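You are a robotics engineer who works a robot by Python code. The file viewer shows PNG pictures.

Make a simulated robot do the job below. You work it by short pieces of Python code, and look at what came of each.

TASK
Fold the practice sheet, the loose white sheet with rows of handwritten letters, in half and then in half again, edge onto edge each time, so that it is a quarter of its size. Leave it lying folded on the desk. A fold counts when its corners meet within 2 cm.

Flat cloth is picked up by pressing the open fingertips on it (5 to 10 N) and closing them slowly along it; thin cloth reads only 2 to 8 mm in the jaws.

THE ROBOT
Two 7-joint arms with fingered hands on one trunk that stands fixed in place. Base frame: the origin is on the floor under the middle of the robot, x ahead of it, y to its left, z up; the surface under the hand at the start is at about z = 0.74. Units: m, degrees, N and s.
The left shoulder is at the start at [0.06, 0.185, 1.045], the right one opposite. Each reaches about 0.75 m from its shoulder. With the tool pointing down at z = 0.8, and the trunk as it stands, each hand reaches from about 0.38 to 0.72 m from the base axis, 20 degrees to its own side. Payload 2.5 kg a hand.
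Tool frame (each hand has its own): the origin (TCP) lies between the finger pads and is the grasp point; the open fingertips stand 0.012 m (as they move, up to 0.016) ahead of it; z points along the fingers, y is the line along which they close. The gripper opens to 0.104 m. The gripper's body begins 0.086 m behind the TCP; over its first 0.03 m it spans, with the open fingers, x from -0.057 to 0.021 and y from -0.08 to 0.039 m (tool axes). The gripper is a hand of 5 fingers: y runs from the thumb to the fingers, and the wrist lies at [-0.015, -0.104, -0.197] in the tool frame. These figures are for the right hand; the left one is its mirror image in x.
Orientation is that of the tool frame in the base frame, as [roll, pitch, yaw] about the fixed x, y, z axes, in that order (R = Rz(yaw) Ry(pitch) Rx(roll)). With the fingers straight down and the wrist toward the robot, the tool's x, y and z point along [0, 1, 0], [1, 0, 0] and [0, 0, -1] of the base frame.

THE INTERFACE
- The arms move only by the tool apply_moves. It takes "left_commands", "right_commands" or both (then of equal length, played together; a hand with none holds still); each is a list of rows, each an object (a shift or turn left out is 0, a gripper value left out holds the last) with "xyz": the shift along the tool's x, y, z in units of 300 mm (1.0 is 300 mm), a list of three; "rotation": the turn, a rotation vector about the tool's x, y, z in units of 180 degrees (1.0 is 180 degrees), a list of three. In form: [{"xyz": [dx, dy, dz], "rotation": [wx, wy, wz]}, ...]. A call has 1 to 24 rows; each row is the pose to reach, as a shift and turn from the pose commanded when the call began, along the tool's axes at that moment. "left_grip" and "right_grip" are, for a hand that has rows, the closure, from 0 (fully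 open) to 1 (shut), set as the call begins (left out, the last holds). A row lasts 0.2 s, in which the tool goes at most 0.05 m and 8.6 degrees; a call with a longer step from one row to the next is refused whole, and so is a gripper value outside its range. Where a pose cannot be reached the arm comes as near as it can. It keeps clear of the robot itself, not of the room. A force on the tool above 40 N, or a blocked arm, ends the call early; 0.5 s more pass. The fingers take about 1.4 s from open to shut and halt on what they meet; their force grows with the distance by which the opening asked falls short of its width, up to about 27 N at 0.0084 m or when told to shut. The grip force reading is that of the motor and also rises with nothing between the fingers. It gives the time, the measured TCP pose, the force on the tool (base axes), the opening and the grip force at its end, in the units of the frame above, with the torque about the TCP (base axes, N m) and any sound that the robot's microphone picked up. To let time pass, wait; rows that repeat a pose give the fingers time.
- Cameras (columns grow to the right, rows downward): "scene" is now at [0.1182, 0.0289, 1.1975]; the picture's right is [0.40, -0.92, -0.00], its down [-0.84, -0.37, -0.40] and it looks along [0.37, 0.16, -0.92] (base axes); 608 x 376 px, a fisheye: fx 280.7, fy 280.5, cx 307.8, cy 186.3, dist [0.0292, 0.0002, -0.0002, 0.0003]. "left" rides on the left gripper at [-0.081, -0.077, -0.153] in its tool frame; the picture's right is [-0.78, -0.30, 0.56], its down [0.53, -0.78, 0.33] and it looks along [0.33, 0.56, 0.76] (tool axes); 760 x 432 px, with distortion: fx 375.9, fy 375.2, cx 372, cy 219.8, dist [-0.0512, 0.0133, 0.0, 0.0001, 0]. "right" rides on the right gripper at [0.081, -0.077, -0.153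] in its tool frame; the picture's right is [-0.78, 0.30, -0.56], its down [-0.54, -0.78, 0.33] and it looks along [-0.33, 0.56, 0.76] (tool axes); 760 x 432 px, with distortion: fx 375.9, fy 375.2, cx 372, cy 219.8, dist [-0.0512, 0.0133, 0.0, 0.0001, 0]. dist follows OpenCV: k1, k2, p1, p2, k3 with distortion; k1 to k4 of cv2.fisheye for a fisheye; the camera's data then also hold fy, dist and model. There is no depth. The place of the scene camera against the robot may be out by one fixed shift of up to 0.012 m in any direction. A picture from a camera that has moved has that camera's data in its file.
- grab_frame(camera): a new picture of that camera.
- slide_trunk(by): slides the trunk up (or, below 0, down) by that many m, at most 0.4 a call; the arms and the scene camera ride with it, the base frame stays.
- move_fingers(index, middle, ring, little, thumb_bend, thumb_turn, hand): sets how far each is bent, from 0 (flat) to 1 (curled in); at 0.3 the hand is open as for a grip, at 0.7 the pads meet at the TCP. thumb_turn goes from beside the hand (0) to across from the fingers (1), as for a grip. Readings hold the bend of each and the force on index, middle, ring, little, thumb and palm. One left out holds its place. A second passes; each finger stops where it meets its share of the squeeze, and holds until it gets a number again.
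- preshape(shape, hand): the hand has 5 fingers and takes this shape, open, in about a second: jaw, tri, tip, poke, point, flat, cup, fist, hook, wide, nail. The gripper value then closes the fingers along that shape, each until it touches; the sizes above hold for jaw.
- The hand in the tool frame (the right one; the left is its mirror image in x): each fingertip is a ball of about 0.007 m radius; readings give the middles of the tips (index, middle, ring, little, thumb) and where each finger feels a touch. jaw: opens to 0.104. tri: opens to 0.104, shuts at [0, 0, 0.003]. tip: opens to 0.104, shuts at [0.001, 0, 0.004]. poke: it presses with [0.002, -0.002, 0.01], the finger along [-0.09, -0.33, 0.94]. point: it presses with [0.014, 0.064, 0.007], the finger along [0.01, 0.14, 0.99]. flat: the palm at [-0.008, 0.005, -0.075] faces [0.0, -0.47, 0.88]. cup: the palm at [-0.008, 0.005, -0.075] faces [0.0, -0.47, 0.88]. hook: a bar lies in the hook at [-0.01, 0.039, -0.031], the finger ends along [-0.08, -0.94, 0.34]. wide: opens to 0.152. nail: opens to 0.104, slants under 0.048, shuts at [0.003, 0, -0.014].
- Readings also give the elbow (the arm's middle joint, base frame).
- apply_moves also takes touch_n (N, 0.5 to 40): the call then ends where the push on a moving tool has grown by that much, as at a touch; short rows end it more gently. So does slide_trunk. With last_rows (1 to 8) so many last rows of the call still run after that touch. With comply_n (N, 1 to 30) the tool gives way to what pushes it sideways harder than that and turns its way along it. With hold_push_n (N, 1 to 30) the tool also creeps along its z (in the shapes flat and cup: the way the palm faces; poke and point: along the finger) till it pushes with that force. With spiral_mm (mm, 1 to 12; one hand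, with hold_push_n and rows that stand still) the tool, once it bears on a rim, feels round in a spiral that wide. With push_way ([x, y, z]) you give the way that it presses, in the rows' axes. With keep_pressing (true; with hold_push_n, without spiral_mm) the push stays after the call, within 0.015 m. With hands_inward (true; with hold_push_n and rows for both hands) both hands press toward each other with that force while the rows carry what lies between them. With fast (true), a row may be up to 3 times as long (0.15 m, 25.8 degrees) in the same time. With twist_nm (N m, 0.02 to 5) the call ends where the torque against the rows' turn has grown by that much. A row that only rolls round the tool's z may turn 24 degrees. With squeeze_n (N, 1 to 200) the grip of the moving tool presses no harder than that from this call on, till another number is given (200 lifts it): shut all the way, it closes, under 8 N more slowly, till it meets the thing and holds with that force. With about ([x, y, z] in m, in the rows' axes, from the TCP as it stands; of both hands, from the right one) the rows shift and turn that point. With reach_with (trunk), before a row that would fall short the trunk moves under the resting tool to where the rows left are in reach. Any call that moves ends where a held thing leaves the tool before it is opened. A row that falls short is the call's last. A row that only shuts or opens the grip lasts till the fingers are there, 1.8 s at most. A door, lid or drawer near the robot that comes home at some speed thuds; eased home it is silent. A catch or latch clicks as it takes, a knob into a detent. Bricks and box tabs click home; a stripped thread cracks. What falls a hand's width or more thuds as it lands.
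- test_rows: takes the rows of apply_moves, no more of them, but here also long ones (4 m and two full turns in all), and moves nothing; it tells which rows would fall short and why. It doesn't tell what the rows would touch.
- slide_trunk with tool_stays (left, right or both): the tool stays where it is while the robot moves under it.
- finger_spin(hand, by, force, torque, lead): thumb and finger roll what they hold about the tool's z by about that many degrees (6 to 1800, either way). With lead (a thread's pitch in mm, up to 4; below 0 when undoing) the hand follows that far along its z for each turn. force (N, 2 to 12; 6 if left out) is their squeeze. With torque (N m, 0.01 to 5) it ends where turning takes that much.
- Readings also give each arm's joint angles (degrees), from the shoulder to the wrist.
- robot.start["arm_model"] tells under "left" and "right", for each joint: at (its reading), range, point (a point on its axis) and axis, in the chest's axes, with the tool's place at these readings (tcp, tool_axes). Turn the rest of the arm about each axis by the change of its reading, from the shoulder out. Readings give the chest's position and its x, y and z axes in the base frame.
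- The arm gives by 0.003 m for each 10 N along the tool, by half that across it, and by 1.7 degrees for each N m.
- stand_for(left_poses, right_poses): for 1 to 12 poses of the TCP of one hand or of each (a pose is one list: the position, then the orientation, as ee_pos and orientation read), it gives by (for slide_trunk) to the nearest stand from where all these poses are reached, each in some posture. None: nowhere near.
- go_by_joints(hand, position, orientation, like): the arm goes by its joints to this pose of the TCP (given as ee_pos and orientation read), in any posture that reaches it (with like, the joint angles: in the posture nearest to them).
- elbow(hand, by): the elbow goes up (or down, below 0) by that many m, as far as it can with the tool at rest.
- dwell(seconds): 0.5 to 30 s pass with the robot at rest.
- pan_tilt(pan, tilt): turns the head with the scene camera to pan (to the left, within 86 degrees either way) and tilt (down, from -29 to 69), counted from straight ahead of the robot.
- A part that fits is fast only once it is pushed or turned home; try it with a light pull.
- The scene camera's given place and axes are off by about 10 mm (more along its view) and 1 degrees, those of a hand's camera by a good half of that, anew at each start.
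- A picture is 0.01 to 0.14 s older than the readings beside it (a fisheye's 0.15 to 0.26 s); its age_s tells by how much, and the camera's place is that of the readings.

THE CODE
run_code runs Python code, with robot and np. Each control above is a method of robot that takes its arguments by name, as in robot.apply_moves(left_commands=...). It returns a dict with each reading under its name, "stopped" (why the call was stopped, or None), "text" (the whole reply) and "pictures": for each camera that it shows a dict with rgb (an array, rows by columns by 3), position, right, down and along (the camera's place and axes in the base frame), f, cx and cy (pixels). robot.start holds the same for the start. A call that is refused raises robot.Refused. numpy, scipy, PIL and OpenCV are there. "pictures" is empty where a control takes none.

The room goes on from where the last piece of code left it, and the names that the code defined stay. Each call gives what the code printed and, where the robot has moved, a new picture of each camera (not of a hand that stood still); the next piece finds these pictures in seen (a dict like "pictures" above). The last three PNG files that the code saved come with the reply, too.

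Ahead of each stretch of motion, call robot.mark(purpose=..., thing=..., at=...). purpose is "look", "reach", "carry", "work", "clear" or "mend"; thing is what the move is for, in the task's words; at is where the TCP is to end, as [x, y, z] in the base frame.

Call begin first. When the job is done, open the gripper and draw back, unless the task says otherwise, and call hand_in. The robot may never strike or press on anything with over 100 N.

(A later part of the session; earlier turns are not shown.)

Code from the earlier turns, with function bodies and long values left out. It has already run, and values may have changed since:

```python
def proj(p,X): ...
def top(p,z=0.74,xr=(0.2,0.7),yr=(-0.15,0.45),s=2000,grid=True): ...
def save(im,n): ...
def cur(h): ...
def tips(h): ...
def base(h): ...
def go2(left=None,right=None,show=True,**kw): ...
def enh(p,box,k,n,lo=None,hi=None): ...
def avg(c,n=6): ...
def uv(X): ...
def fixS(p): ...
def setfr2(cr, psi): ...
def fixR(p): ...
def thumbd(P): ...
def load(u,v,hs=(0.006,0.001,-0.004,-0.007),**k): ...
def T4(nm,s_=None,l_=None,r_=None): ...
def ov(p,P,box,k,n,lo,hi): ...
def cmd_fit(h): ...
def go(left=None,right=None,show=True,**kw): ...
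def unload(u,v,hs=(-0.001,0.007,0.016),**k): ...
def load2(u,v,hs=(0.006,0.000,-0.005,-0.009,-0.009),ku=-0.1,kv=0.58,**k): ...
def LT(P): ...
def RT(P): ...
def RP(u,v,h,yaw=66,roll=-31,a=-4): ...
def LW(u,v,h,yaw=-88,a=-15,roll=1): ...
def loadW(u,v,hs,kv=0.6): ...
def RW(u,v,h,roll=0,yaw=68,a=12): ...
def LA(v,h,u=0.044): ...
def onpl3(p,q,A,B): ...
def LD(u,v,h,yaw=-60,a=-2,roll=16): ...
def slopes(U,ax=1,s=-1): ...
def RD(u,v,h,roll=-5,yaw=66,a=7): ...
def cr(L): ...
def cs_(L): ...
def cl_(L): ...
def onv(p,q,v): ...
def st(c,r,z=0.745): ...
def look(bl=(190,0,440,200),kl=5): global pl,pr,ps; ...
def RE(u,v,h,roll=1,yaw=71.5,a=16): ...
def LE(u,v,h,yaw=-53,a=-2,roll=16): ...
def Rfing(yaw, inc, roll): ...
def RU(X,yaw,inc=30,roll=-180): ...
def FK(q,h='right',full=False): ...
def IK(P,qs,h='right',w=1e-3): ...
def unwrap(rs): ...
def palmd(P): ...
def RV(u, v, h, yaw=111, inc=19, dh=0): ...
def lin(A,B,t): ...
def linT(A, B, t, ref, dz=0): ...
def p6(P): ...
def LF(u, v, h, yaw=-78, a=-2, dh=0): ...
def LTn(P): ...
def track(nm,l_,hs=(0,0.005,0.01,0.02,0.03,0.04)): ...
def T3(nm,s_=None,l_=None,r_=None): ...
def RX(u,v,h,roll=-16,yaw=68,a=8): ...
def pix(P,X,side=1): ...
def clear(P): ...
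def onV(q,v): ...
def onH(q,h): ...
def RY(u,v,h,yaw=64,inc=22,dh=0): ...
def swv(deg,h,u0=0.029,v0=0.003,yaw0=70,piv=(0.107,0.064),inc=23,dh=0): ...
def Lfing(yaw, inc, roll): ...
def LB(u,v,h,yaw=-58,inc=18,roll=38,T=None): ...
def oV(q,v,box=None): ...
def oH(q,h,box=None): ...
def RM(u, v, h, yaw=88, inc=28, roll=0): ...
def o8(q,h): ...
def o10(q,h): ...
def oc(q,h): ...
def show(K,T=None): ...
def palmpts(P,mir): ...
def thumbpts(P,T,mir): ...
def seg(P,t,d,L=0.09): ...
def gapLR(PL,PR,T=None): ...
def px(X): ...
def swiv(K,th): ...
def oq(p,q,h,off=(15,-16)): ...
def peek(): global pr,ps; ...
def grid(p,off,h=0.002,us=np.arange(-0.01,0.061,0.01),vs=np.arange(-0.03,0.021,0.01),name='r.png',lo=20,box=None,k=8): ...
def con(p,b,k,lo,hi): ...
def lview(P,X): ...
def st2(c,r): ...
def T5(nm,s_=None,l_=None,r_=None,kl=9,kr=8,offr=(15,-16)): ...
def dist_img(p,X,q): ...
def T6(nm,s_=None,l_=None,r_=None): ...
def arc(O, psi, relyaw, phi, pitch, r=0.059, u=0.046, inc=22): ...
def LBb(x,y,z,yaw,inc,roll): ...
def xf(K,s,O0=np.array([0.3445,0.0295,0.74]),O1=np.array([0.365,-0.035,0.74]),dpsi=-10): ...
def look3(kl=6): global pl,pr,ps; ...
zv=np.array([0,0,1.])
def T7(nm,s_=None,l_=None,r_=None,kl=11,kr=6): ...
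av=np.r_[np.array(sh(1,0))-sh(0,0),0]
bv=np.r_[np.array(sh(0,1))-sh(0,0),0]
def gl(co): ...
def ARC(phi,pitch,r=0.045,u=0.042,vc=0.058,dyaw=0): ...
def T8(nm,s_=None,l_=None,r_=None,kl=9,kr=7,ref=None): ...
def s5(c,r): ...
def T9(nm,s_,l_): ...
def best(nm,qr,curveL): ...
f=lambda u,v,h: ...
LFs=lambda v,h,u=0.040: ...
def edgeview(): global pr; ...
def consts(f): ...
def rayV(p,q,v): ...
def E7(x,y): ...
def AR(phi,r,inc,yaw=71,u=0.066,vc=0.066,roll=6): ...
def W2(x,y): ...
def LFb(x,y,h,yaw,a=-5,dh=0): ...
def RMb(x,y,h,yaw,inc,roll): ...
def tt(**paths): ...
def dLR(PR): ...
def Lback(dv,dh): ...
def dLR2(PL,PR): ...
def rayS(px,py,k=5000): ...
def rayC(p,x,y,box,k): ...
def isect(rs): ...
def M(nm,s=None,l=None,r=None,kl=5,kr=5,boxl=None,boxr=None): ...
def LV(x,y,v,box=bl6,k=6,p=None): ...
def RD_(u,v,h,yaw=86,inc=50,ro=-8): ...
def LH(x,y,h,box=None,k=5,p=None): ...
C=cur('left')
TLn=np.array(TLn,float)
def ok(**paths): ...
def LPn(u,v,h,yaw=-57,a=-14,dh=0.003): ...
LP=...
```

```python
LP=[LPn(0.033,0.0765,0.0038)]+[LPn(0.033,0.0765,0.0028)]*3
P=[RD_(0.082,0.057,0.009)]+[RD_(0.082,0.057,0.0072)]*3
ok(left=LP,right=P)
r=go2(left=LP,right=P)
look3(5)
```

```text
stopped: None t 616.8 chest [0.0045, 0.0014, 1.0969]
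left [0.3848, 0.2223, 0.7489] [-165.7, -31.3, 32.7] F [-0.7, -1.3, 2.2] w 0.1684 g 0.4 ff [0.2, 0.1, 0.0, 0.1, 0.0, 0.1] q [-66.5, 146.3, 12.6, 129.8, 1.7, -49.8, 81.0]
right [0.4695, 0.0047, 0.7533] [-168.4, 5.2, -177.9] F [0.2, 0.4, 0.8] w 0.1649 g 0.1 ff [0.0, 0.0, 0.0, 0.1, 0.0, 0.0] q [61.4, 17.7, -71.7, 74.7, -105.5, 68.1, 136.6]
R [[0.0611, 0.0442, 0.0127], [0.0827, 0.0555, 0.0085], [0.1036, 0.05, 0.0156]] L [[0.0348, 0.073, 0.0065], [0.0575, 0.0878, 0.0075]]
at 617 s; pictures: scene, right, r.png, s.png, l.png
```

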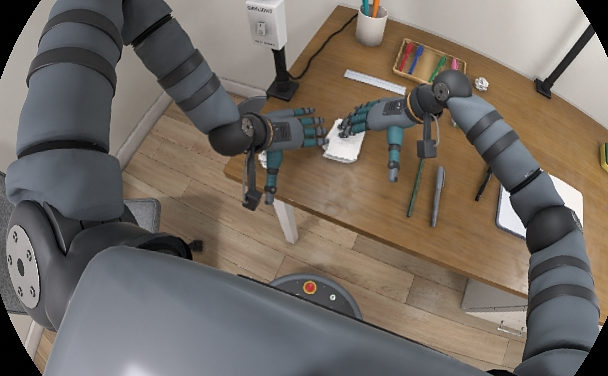

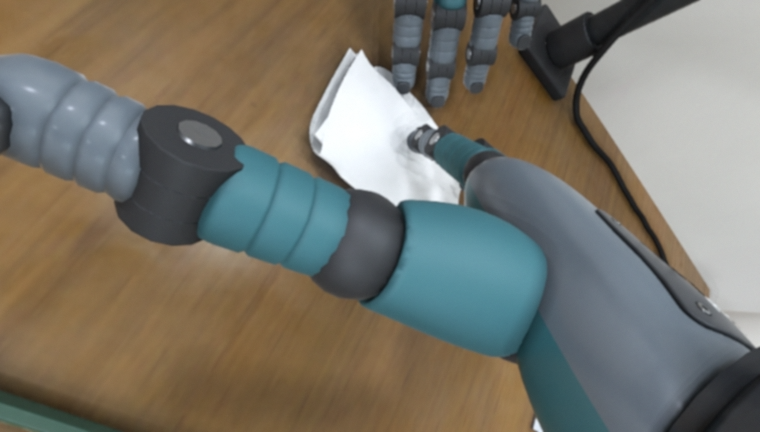

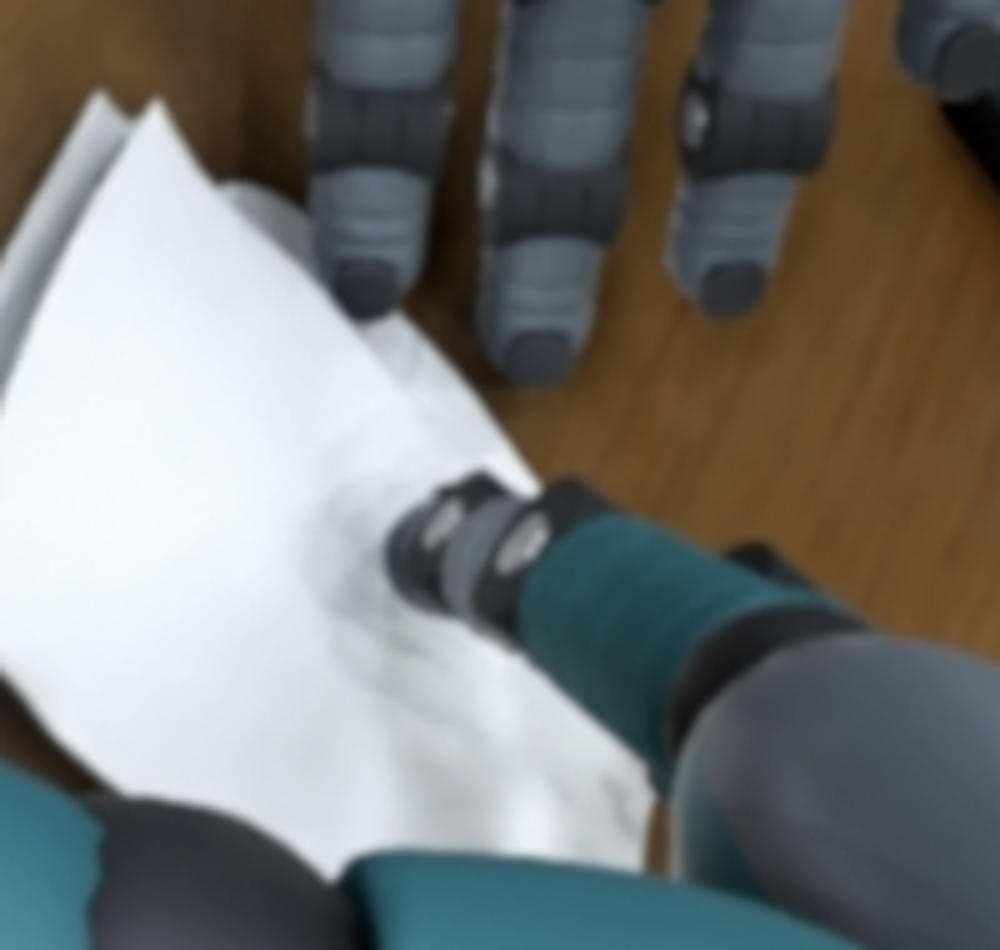

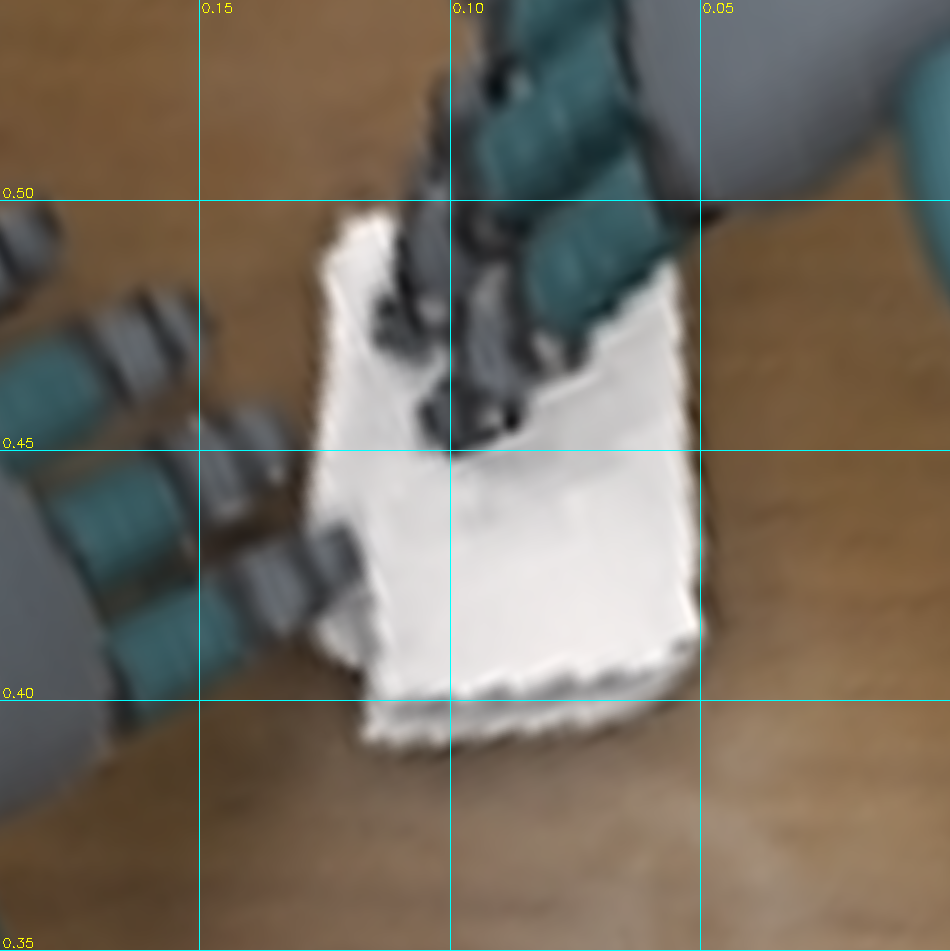

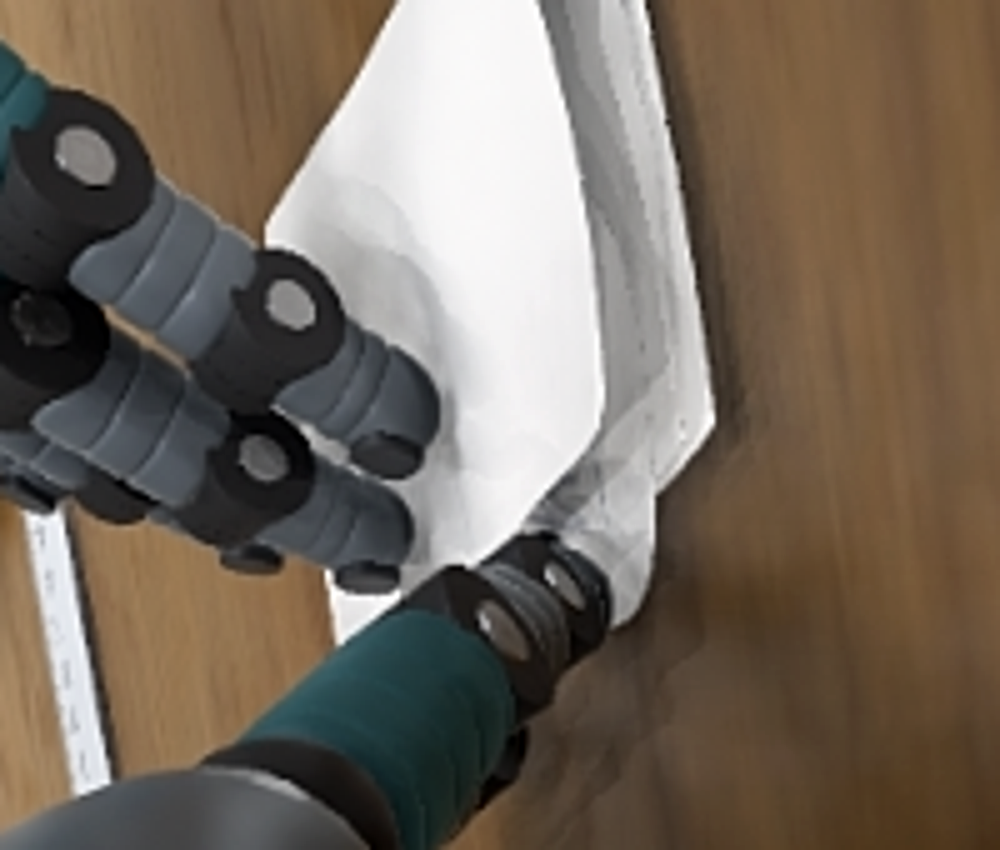

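```python
npalm=np.array([0,-0.47,0.88])
def loadP(P,d): return (P[0]+P[1]@npalm*d,P[1])
PL1=LPn(0.033,0.0765,0.0028)
def RD_(u,v,h,yaw=86,inc=62,ro=-3): return RM(u,v,h,yaw,inc,ro)
show(RD_(0.082,0.057,0.006))
LP=[loadP(PL1,0.002),loadP(PL1,0.004)]+[loadP(PL1,0.005)]*4
P=[RM(0.082,0.057,0.0072,86,56,-5.5),RM(0.082,0.0572,0.0070,86,62,-3),RD_(0.082,0.057,0.006)]+[RD_(0.082,0.0565,0.005)]*3
print(palmd(LP[-1])); ok(left=LP,right=P+[RD_(0.098,0.0565,0.004)])
r=go2(left=LP,right=P)
look3(5)
```

```text
[[0.0592, 0.0485, 0.0144], [0.082, 0.057, 0.006], [0.1027, 0.0515, 0.0142], [0.1234, 0.0421, 0.0368], [-0.0368, -0.0497, 0.1291]]
[0.026 0.019]
stopped: stopped in row 3 (right hand): the held thing left the tool; the commanded pose is now the measured one t 618.1 chest [0.0045, 0.0014, 1.0969]
left [0.3855, 0.2215, 0.7505] [-167.5, -31.4, 33.6] F [1.0, -0.7, 3.1] w 0.1661 g 0.7 ff [0.8, 0.0, 0.1, 0.0, 0.0, 0.1] q [-66.5, 144.6, 12.7, 129.9, -0.3, -49.7, 81.4]
right [0.4648, 0.0089, 0.7667] [-161.0, 2.3, -179.6] F [0.3, 1.0, 0.9] w 0.1649 g 0.1 ff [0.1, 0.1, 0.0, 0.0, 0.1, 0.0] q [65.8, 12.8, -74.2, 71.5, -106.9, 75.5, 143.4]
stopped: None t 619.6 chest [0.0037, 0.0013, 1.0959]
left [0.384, 0.2272, 0.7479] [-166.9, -30.4, 33.9] F [-0.1, 1.0, 4.6] w 0.1673 g 0.9 ff [1.4, 0.1, 0.0, 0.1, 0.1, 0.0] q [-65.8, 145.4, 11.2, 129.2, -0.6, -47.9, 83.1]
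right [0.4627, 0.0106, 0.7726] [-157.2, 0.8, 178.6] F [-0.1, -0.5, 2.9] w 0.1649 g 0.1 ff [0.0, 0.0, 0.0, 0.0, 0.0, 0.1] q [67.8, 9.6, -75.3, 68.4, -107.2, 78.9, 146.3]
R [[0.0599, 0.049, 0.0148], [0.0814, 0.0575, 0.0075], [0.1027, 0.052, 0.014]] L [[0.0338, 0.0769, 0.0069], [0.0573, 0.0934, 0.0082]]
at 620 s; pictures: scene, right, left, r.png, s.png, l.png
```

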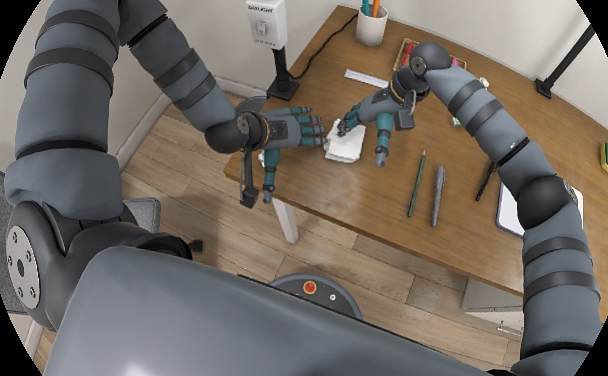

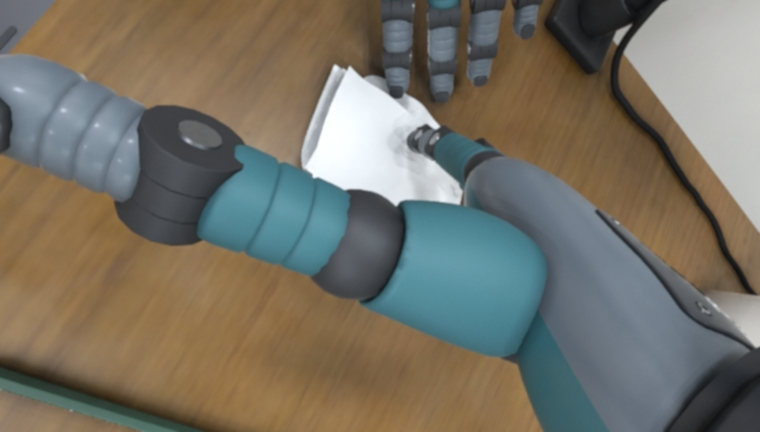

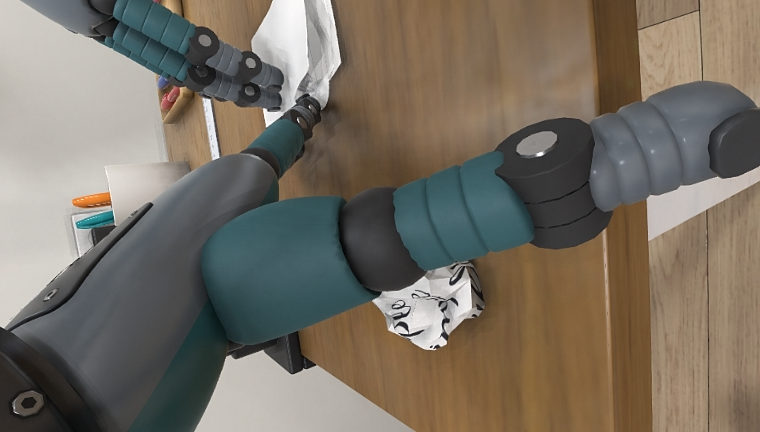

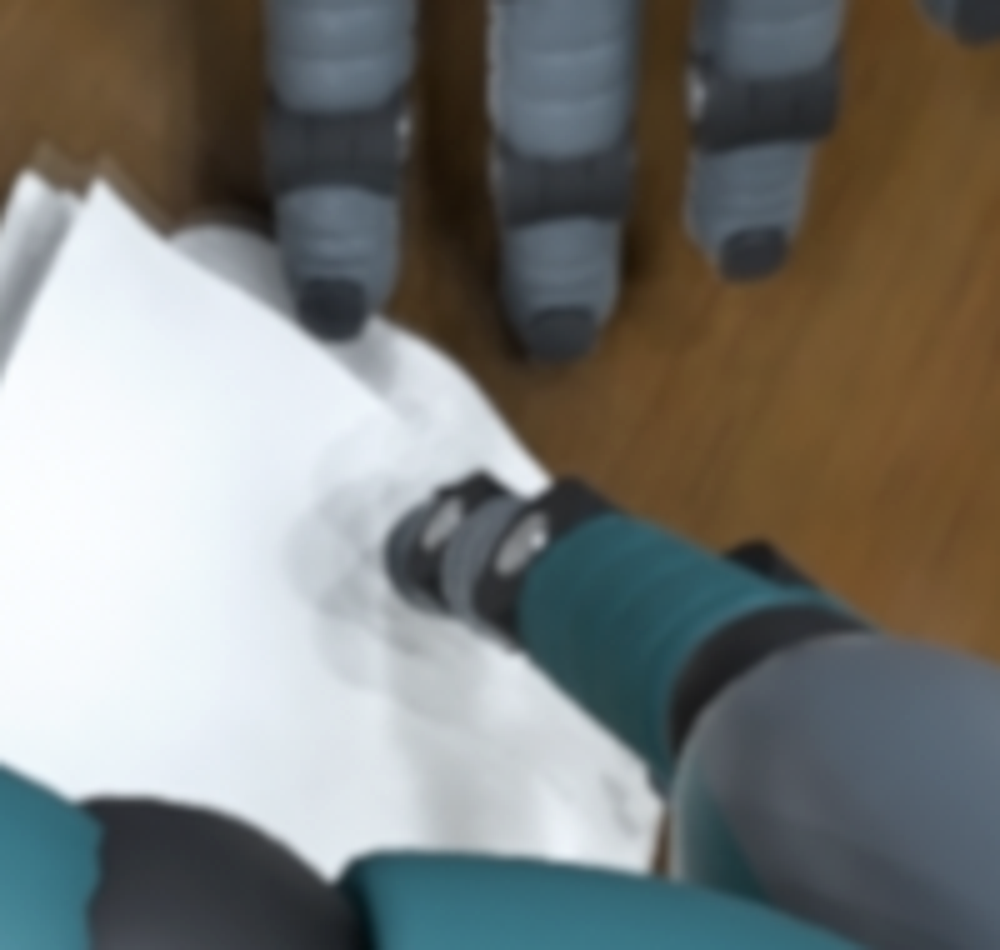

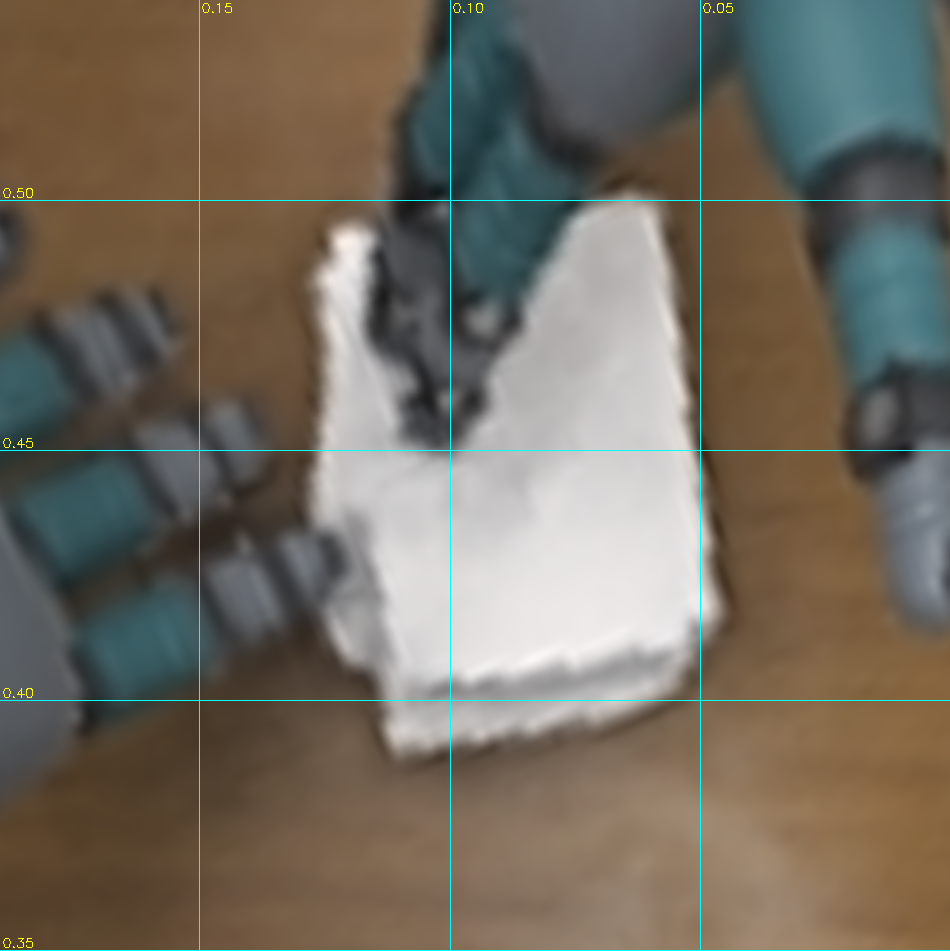

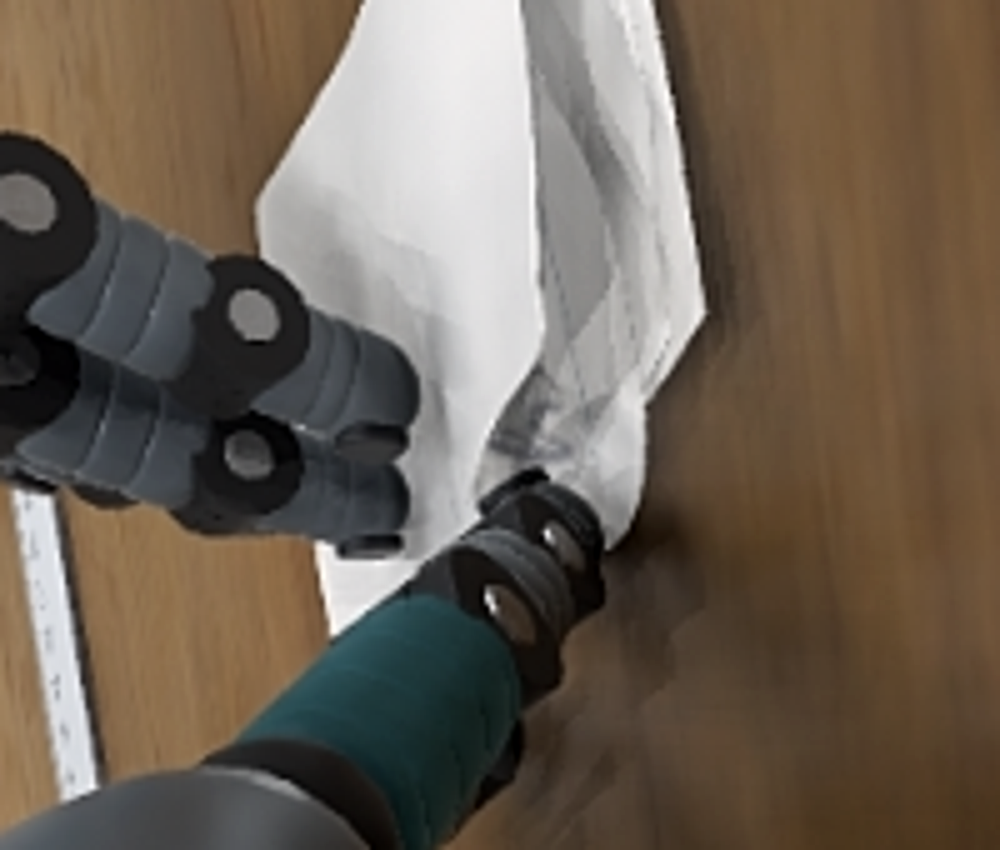

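```python
pl=avg('left'); pr=fixR(avg('right')); ps=fixS(avg('scene'))
bR3=(300,30,500,220)
enh(pr,(320,50,460,160),7,'r.png',60,255)
enh(pl,(250,20,360,150),8,'l.png',60,255)
im=top(ps,0.745,(0.37,0.51),(0.03,0.16),7500); save(im,'s.png')
for t in tips('left')[:1]:
    b=t-np.array([0,0,0.0065])
    print((np.ravel(proj(pr,b))-[320,50])*7,(np.ravel(proj(pl,b))-[250,20])*8,(np.ravel(proj(pr,t))-[320,50])*7,(np.ravel(proj(pl,t))-[250,20])*8,t)
```

```text
[532.1631 254.2643] [541.288  783.7414] [569.1802 229.0657] [460.263  782.9656] [0.4298 0.131  0.7469]
at 620 s; pictures: r.png, l.png, s.png
```

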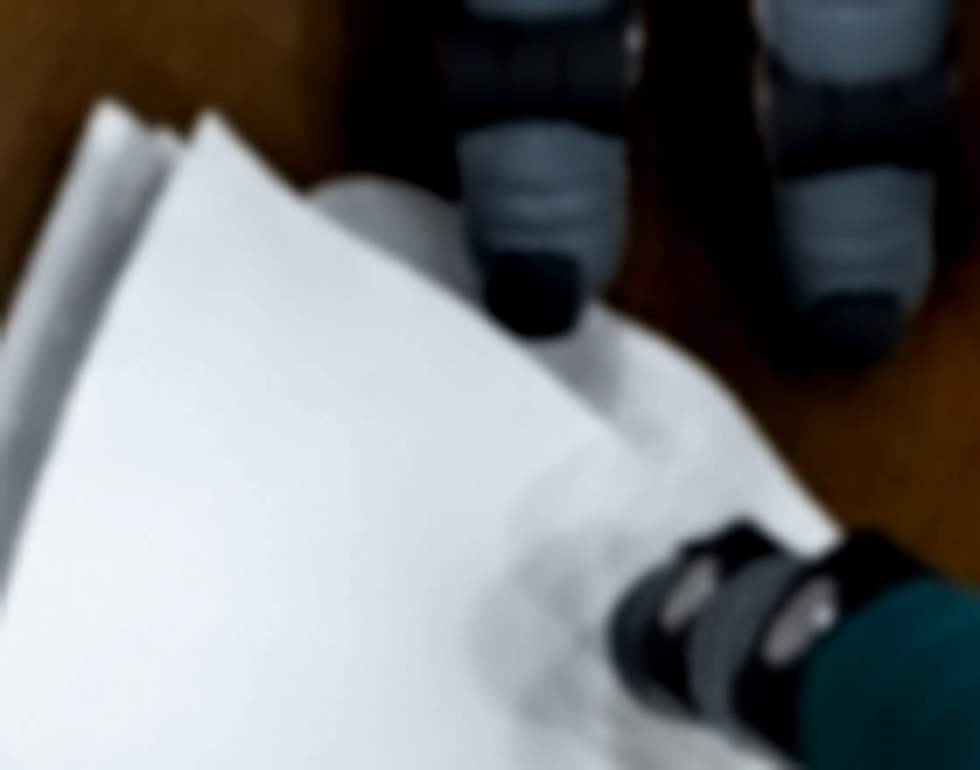

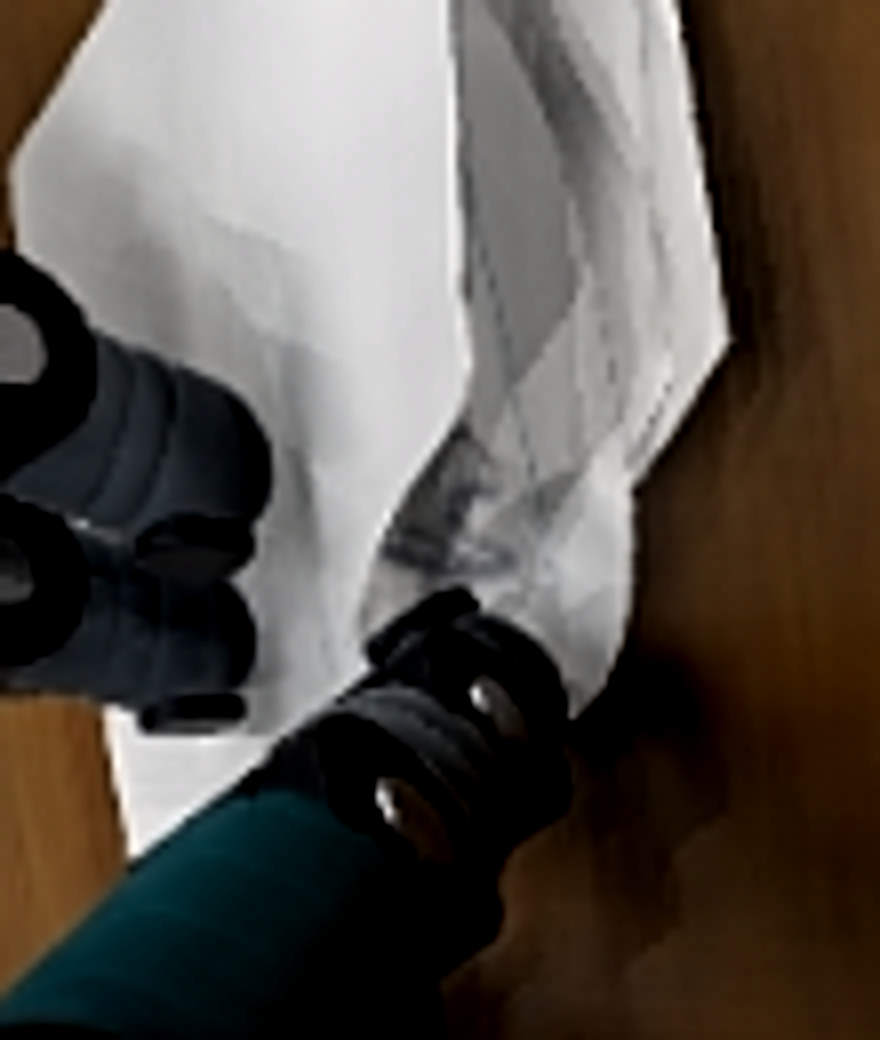

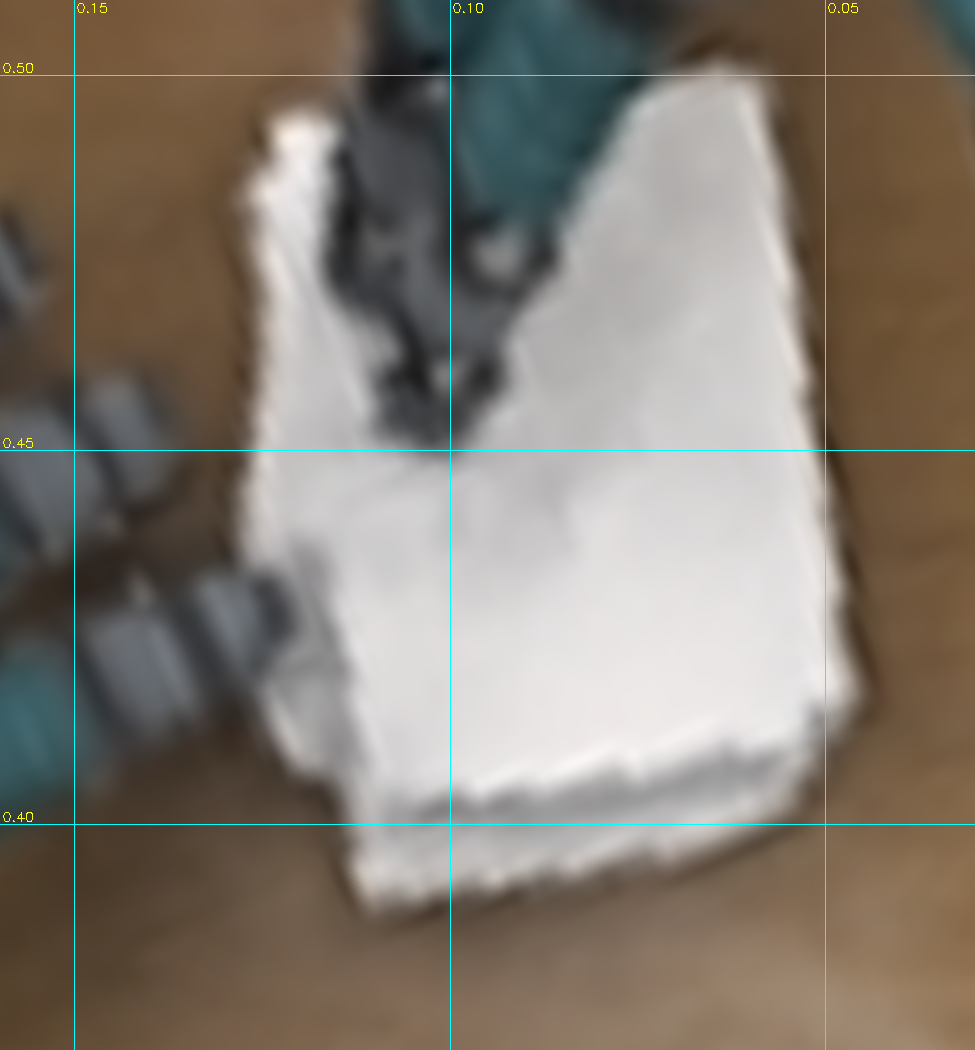

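```python
setfr2([0.399,0.044],9)
def dens(c,n=30):
    c=np.array(c,float); t=np.r_[0,np.cumsum(np.linalg.norm(np.diff(c,axis=0),axis=1))]; s=np.linspace(0,t[-1],n*len(c))
    return np.c_[np.interp(s,t,c[:,0]),np.interp(s,t,c[:,1])]
def crv(nm,pa,ca,boxa,ka,pb,cb,boxb,kb):
    out=[]; RB=[rayC(pb,*q,boxb,kb) for q in dens(cb)]
    for q in ca:
        ra=rayC(pa,*q,boxa,ka); res=[isect([ra,rb]) for rb in RB]; i=int(np.argmin([e[0] for X,e in res]))
        out.append(np.ravel(uv(res[i][0])).round(4).tolist()+[round(float(res[i][1][0]),4)])
    print(nm,out)
bR7=(320,50,460,160); bL8=(250,20,360,150)
crv('LLedge',pl,[(470,385),(435,450),(400,500),(375,560),(362,610)],bL8,8,pr,[(210,112),(255,158),(300,197),(390,250),(480,305),(620,440)],bR7,7)
crv('UL',pl,[(635,500),(632,600),(615,670),(580,715)],bL8,8,pr,[(250,240),(305,195),(330,182),(360,175),(410,183),(465,205)],bR7,7)
def RH(x,y,h): return LH(x,y,h,bR7,7,pr)
for h in (0.001,0.004,0.007): print(h,[RH(*q,h) for q in ((305,195),(360,175),(465,205),(600,305),(710,375),(840,530))])
M('LR',l=(732,342),r=(107,100),boxl=bL8,kl=8,boxr=bR7,kr=7)
print(np.round(uv(tips('left')[:2]),4).tolist(),np.round(uv(tips('right')[:3]),4).tolist())
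```

```text
LLedge [[0.016, 0.0658, 0.0162, 0.0], [0.0241, 0.0661, 0.015, 0.0], [0.0307, 0.0664, 0.0147, 0.0], [0.0393, 0.0667, 0.0129, 0.0], [0.048, 0.0663, 0.0101, 0.0]]
UL [[0.0207, 0.0703, 0.0029, 0.0], [0.0239, 0.0758, 0.0027, 0.0], [0.0283, 0.0788, 0.0024, 0.0], [0.0333, 0.08, 0.0028, 0.0]]
0.001 [[0.0226, 0.0744, 0.001], [0.0264, 0.0786, 0.001], [0.036, 0.0815, 0.001], [0.051, 0.0802, 0.001], [0.0634, 0.0801, 0.001], [0.0811, 0.0738, 0.001]]
0.004 [[0.0218, 0.0726, 0.004], [0.0255, 0.0769, 0.004], [0.0351, 0.0797, 0.004], [0.0498, 0.0784, 0.004], [0.062, 0.0783, 0.004], [0.0795, 0.0721, 0.004]]
0.007 [[0.0211, 0.0709, 0.007], [0.0247, 0.0751, 0.007], [0.0341, 0.0779, 0.007], [0.0486, 0.0766, 0.007], [0.0606, 0.0766, 0.007], [0.0779, 0.0704, 0.007]]
LR [0.0031, 0.0692, 0.0057] [0.0007, 0.0007]
[[0.044, 0.0811, 0.0069], [0.0704, 0.0924, 0.0082]] [[0.0637, 0.0484, 0.0148], [0.0865, 0.0522, 0.0075], [0.1063, 0.0425, 0.014]]
at 620 s; pictures: none, as the robot has not moved
```

```python
def LPn(u,v,h,yaw=-60,a=-14,dh=0.003): return LF(u,v,h,yaw,a,dh)
def loadL(P,d): 
    n=0.75*(P[1]@npalm)+0.25*np.array([0,0,-1.]); return (P[0]+n/np.linalg.norm(n)*d,P[1])
B=base('left'); show(B,TLn)
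PL1=LPn(0.033,0.074,0.0062)
LP=[loadP(B,-0.005),loadP(B,-0.009),LPn(0.043,0.081,0.0125,-58),LPn(0.037,0.0765,0.015,-59),LPn(0.033,0.0745,0.014),LPn(0.033,0.074,0.010),PL1,PL1]
for K in LP: show(K,TLn[:2])
print([float(palmd(K).min()) for K in LP+[loadL(PL1,0.009)]]); ok(left=LP+[loadL(PL1,0.009)])
robot.mark(purpose='mend',thing='practice sheet: pin the inner layer further in',at=list(PL1[0]))
r=go2(left=LP)
XR=(0.36,0.53); YR=(0.01,0.17); bl=(220,10,380,160); bR3=(300,30,480,200)
def look(): 
    global pl,pr,ps
    pr=fixR(avg('right',6)); pl=avg('left',6); ps=fixS(avg('scene',12))
    enh(pr,bR3,5,'r.png',40,255); save(top(ps,0.745,XR,YR,5000),'s.png'); enh(pl,bl,6,'l.png',40,255)
    print('R',np.round(uv(tips('right')[:3]),4).tolist(),'L',np.round(uv(tips('left')[:2]),4).tolist())
look()
```

```text
[[0.0435, 0.0847, -0.0004], [0.0686, 0.0905, 0.0026], [0.0806, 0.101, 0.0203], [0.0816, 0.1216, 0.047], [-0.1253, 0.1467, 0.03]]
[[0.0431, 0.0809, 0.0028], [0.0682, 0.0866, 0.0058]]
[[0.0429, 0.0779, 0.0053], [0.0679, 0.0836, 0.0083]]
[[0.043, 0.081, 0.0125], [0.0681, 0.0863, 0.0155]]
[[0.037, 0.0765, 0.015], [0.0622, 0.0813, 0.018]]
[[0.033, 0.0745, 0.014], [0.0583, 0.0789, 0.017]]
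[[0.033, 0.074, 0.01], [0.0583, 0.0784, 0.013]]
[[0.033, 0.074, 0.0062], [0.0583, 0.0784, 0.0092]]
[[0.033, 0.074, 0.0062], [0.0583, 0.0784, 0.0092]]
[0.023, 0.027, 0.03, 0.035, 0.035, 0.032, 0.029, 0.029, 0.021]
stopped: None t 622.6 chest [0.0036, 0.0004, 1.0958]
left [0.38, 0.2157, 0.7517] [-166.4, -30.8, 30.1] F [-0.8, -0.2, 1.0] w 0.1678 g 0.0 ff [0.3, 0.0, 0.1, 0.1, 0.1, 0.0] q [-66.3, 144.6, 12.8, 130.7, -0.5, -48.5, 79.0]
R [[0.0638, 0.0484, 0.0149], [0.0867, 0.0534, 0.0071], [0.1063, 0.0423, 0.0141]] L [[0.0346, 0.0759, 0.0069], [0.0589, 0.0784, 0.0113]]
at 623 s; pictures: scene, left, r.png, s.png, l.png
```

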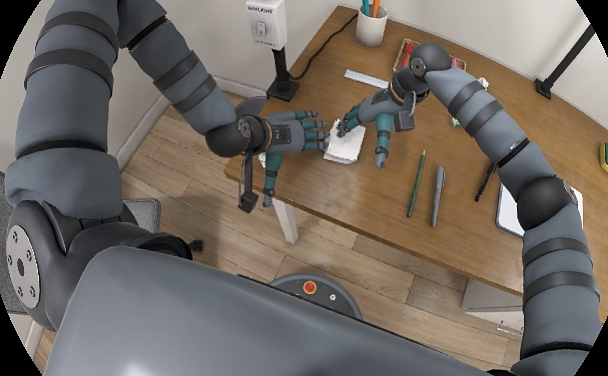

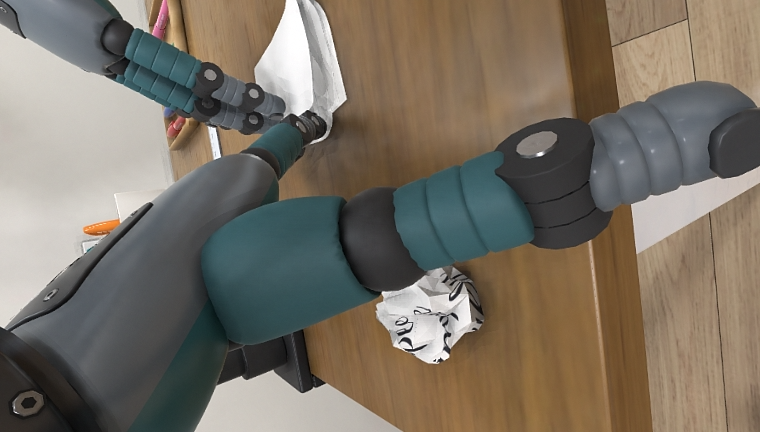

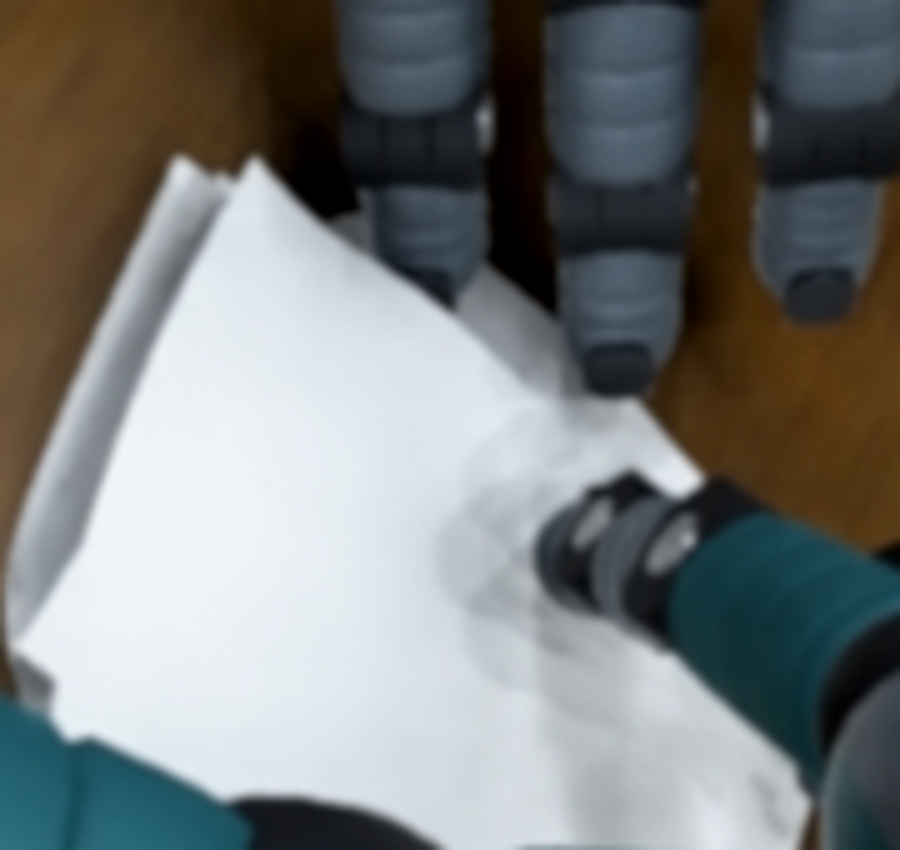

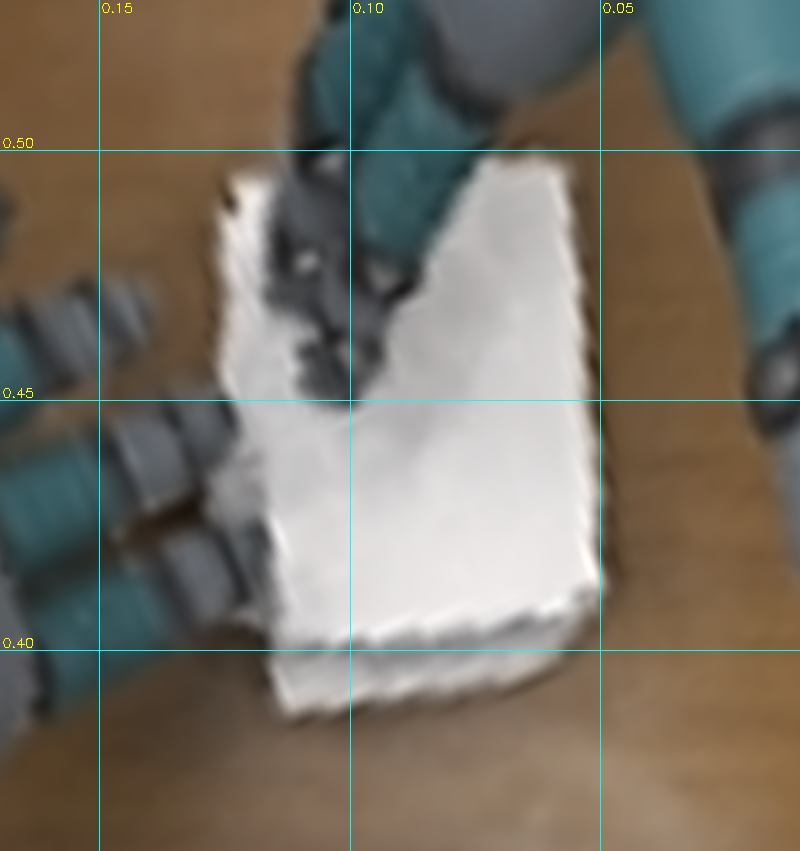

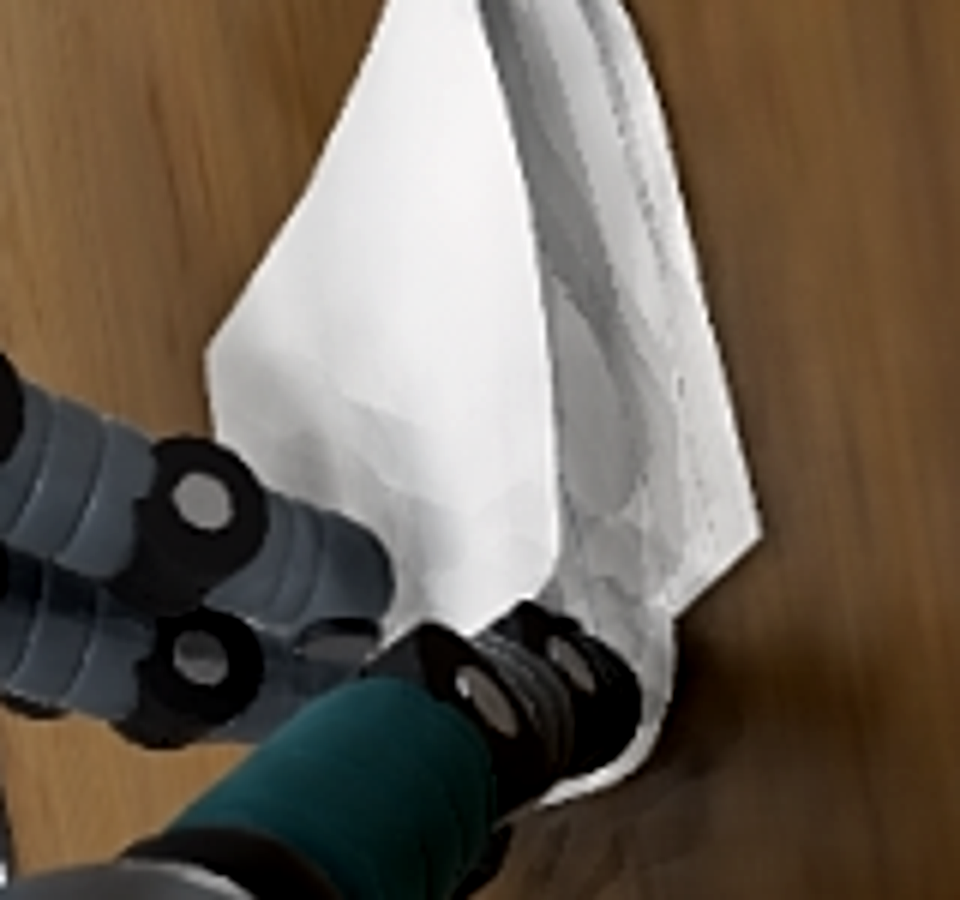

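```python
PL2=loadL(PL1,0.010)
B=base('right'); show(B)
Rb=B
def RS(du,dv=0,dh=0): return (Rb[0]+av*du+bv*dv+zv*dh,Rb[1])
LP=[loadL(PL1,0.003),loadL(PL1,0.006),loadL(PL1,0.009),PL2,PL2,PL2,PL2,PL2,PL2]
P=[RS(0,0,0)]*4+[RS(0,0,0.0005),RS(0.002,0,0.0005),RS(0.004,0,0.0005),RS(0.004,0,0.0005),RS(0.004,0,0.0005)]
ok(left=LP,right=P)
robot.mark(purpose='work',thing='practice sheet: shift the top layer to square the first fold',at=list(RS(0.014)[0]))
r=go2(left=LP,right=P)
look()
```

```text
[[0.0629, 0.0476, 0.0134], [0.0869, 0.0512, 0.005], [0.106, 0.0414, 0.0132], [0.1243, 0.0279, 0.0358], [-0.0515, -0.0285, 0.1281]]
stopped: None t 624.5 chest [0.0032, 0.0012, 1.0946]
left [0.3804, 0.2217, 0.7483] [-167.9, -30.7, 30.9] F [-2.0, 0.1, 8.2] w 0.1677 g 0.9 ff [1.8, 0.0, 0.0, 0.0, 0.1, 0.0] q [-65.8, 144.8, 10.2, 130.1, -5.2, -47.7, 83.4]
right [0.4651, 0.0106, 0.7728] [-157.4, 0.7, 178.7] F [-0.8, -0.8, 1.1] w 0.1649 g 0.0 ff [0.0, 0.0, 0.1, 0.0, 0.1, 0.0] q [67.9, 9.2, -75.1, 67.0, -106.9, 78.8, 145.2]
R [[0.0659, 0.0481, 0.0154], [0.0865, 0.054, 0.0076], [0.1085, 0.0422, 0.0145]] L [[0.0357, 0.0807, 0.0059], [0.0603, 0.0843, 0.0103]]
at 625 s; pictures: scene, right, left, r.png, s.png, l.png
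```

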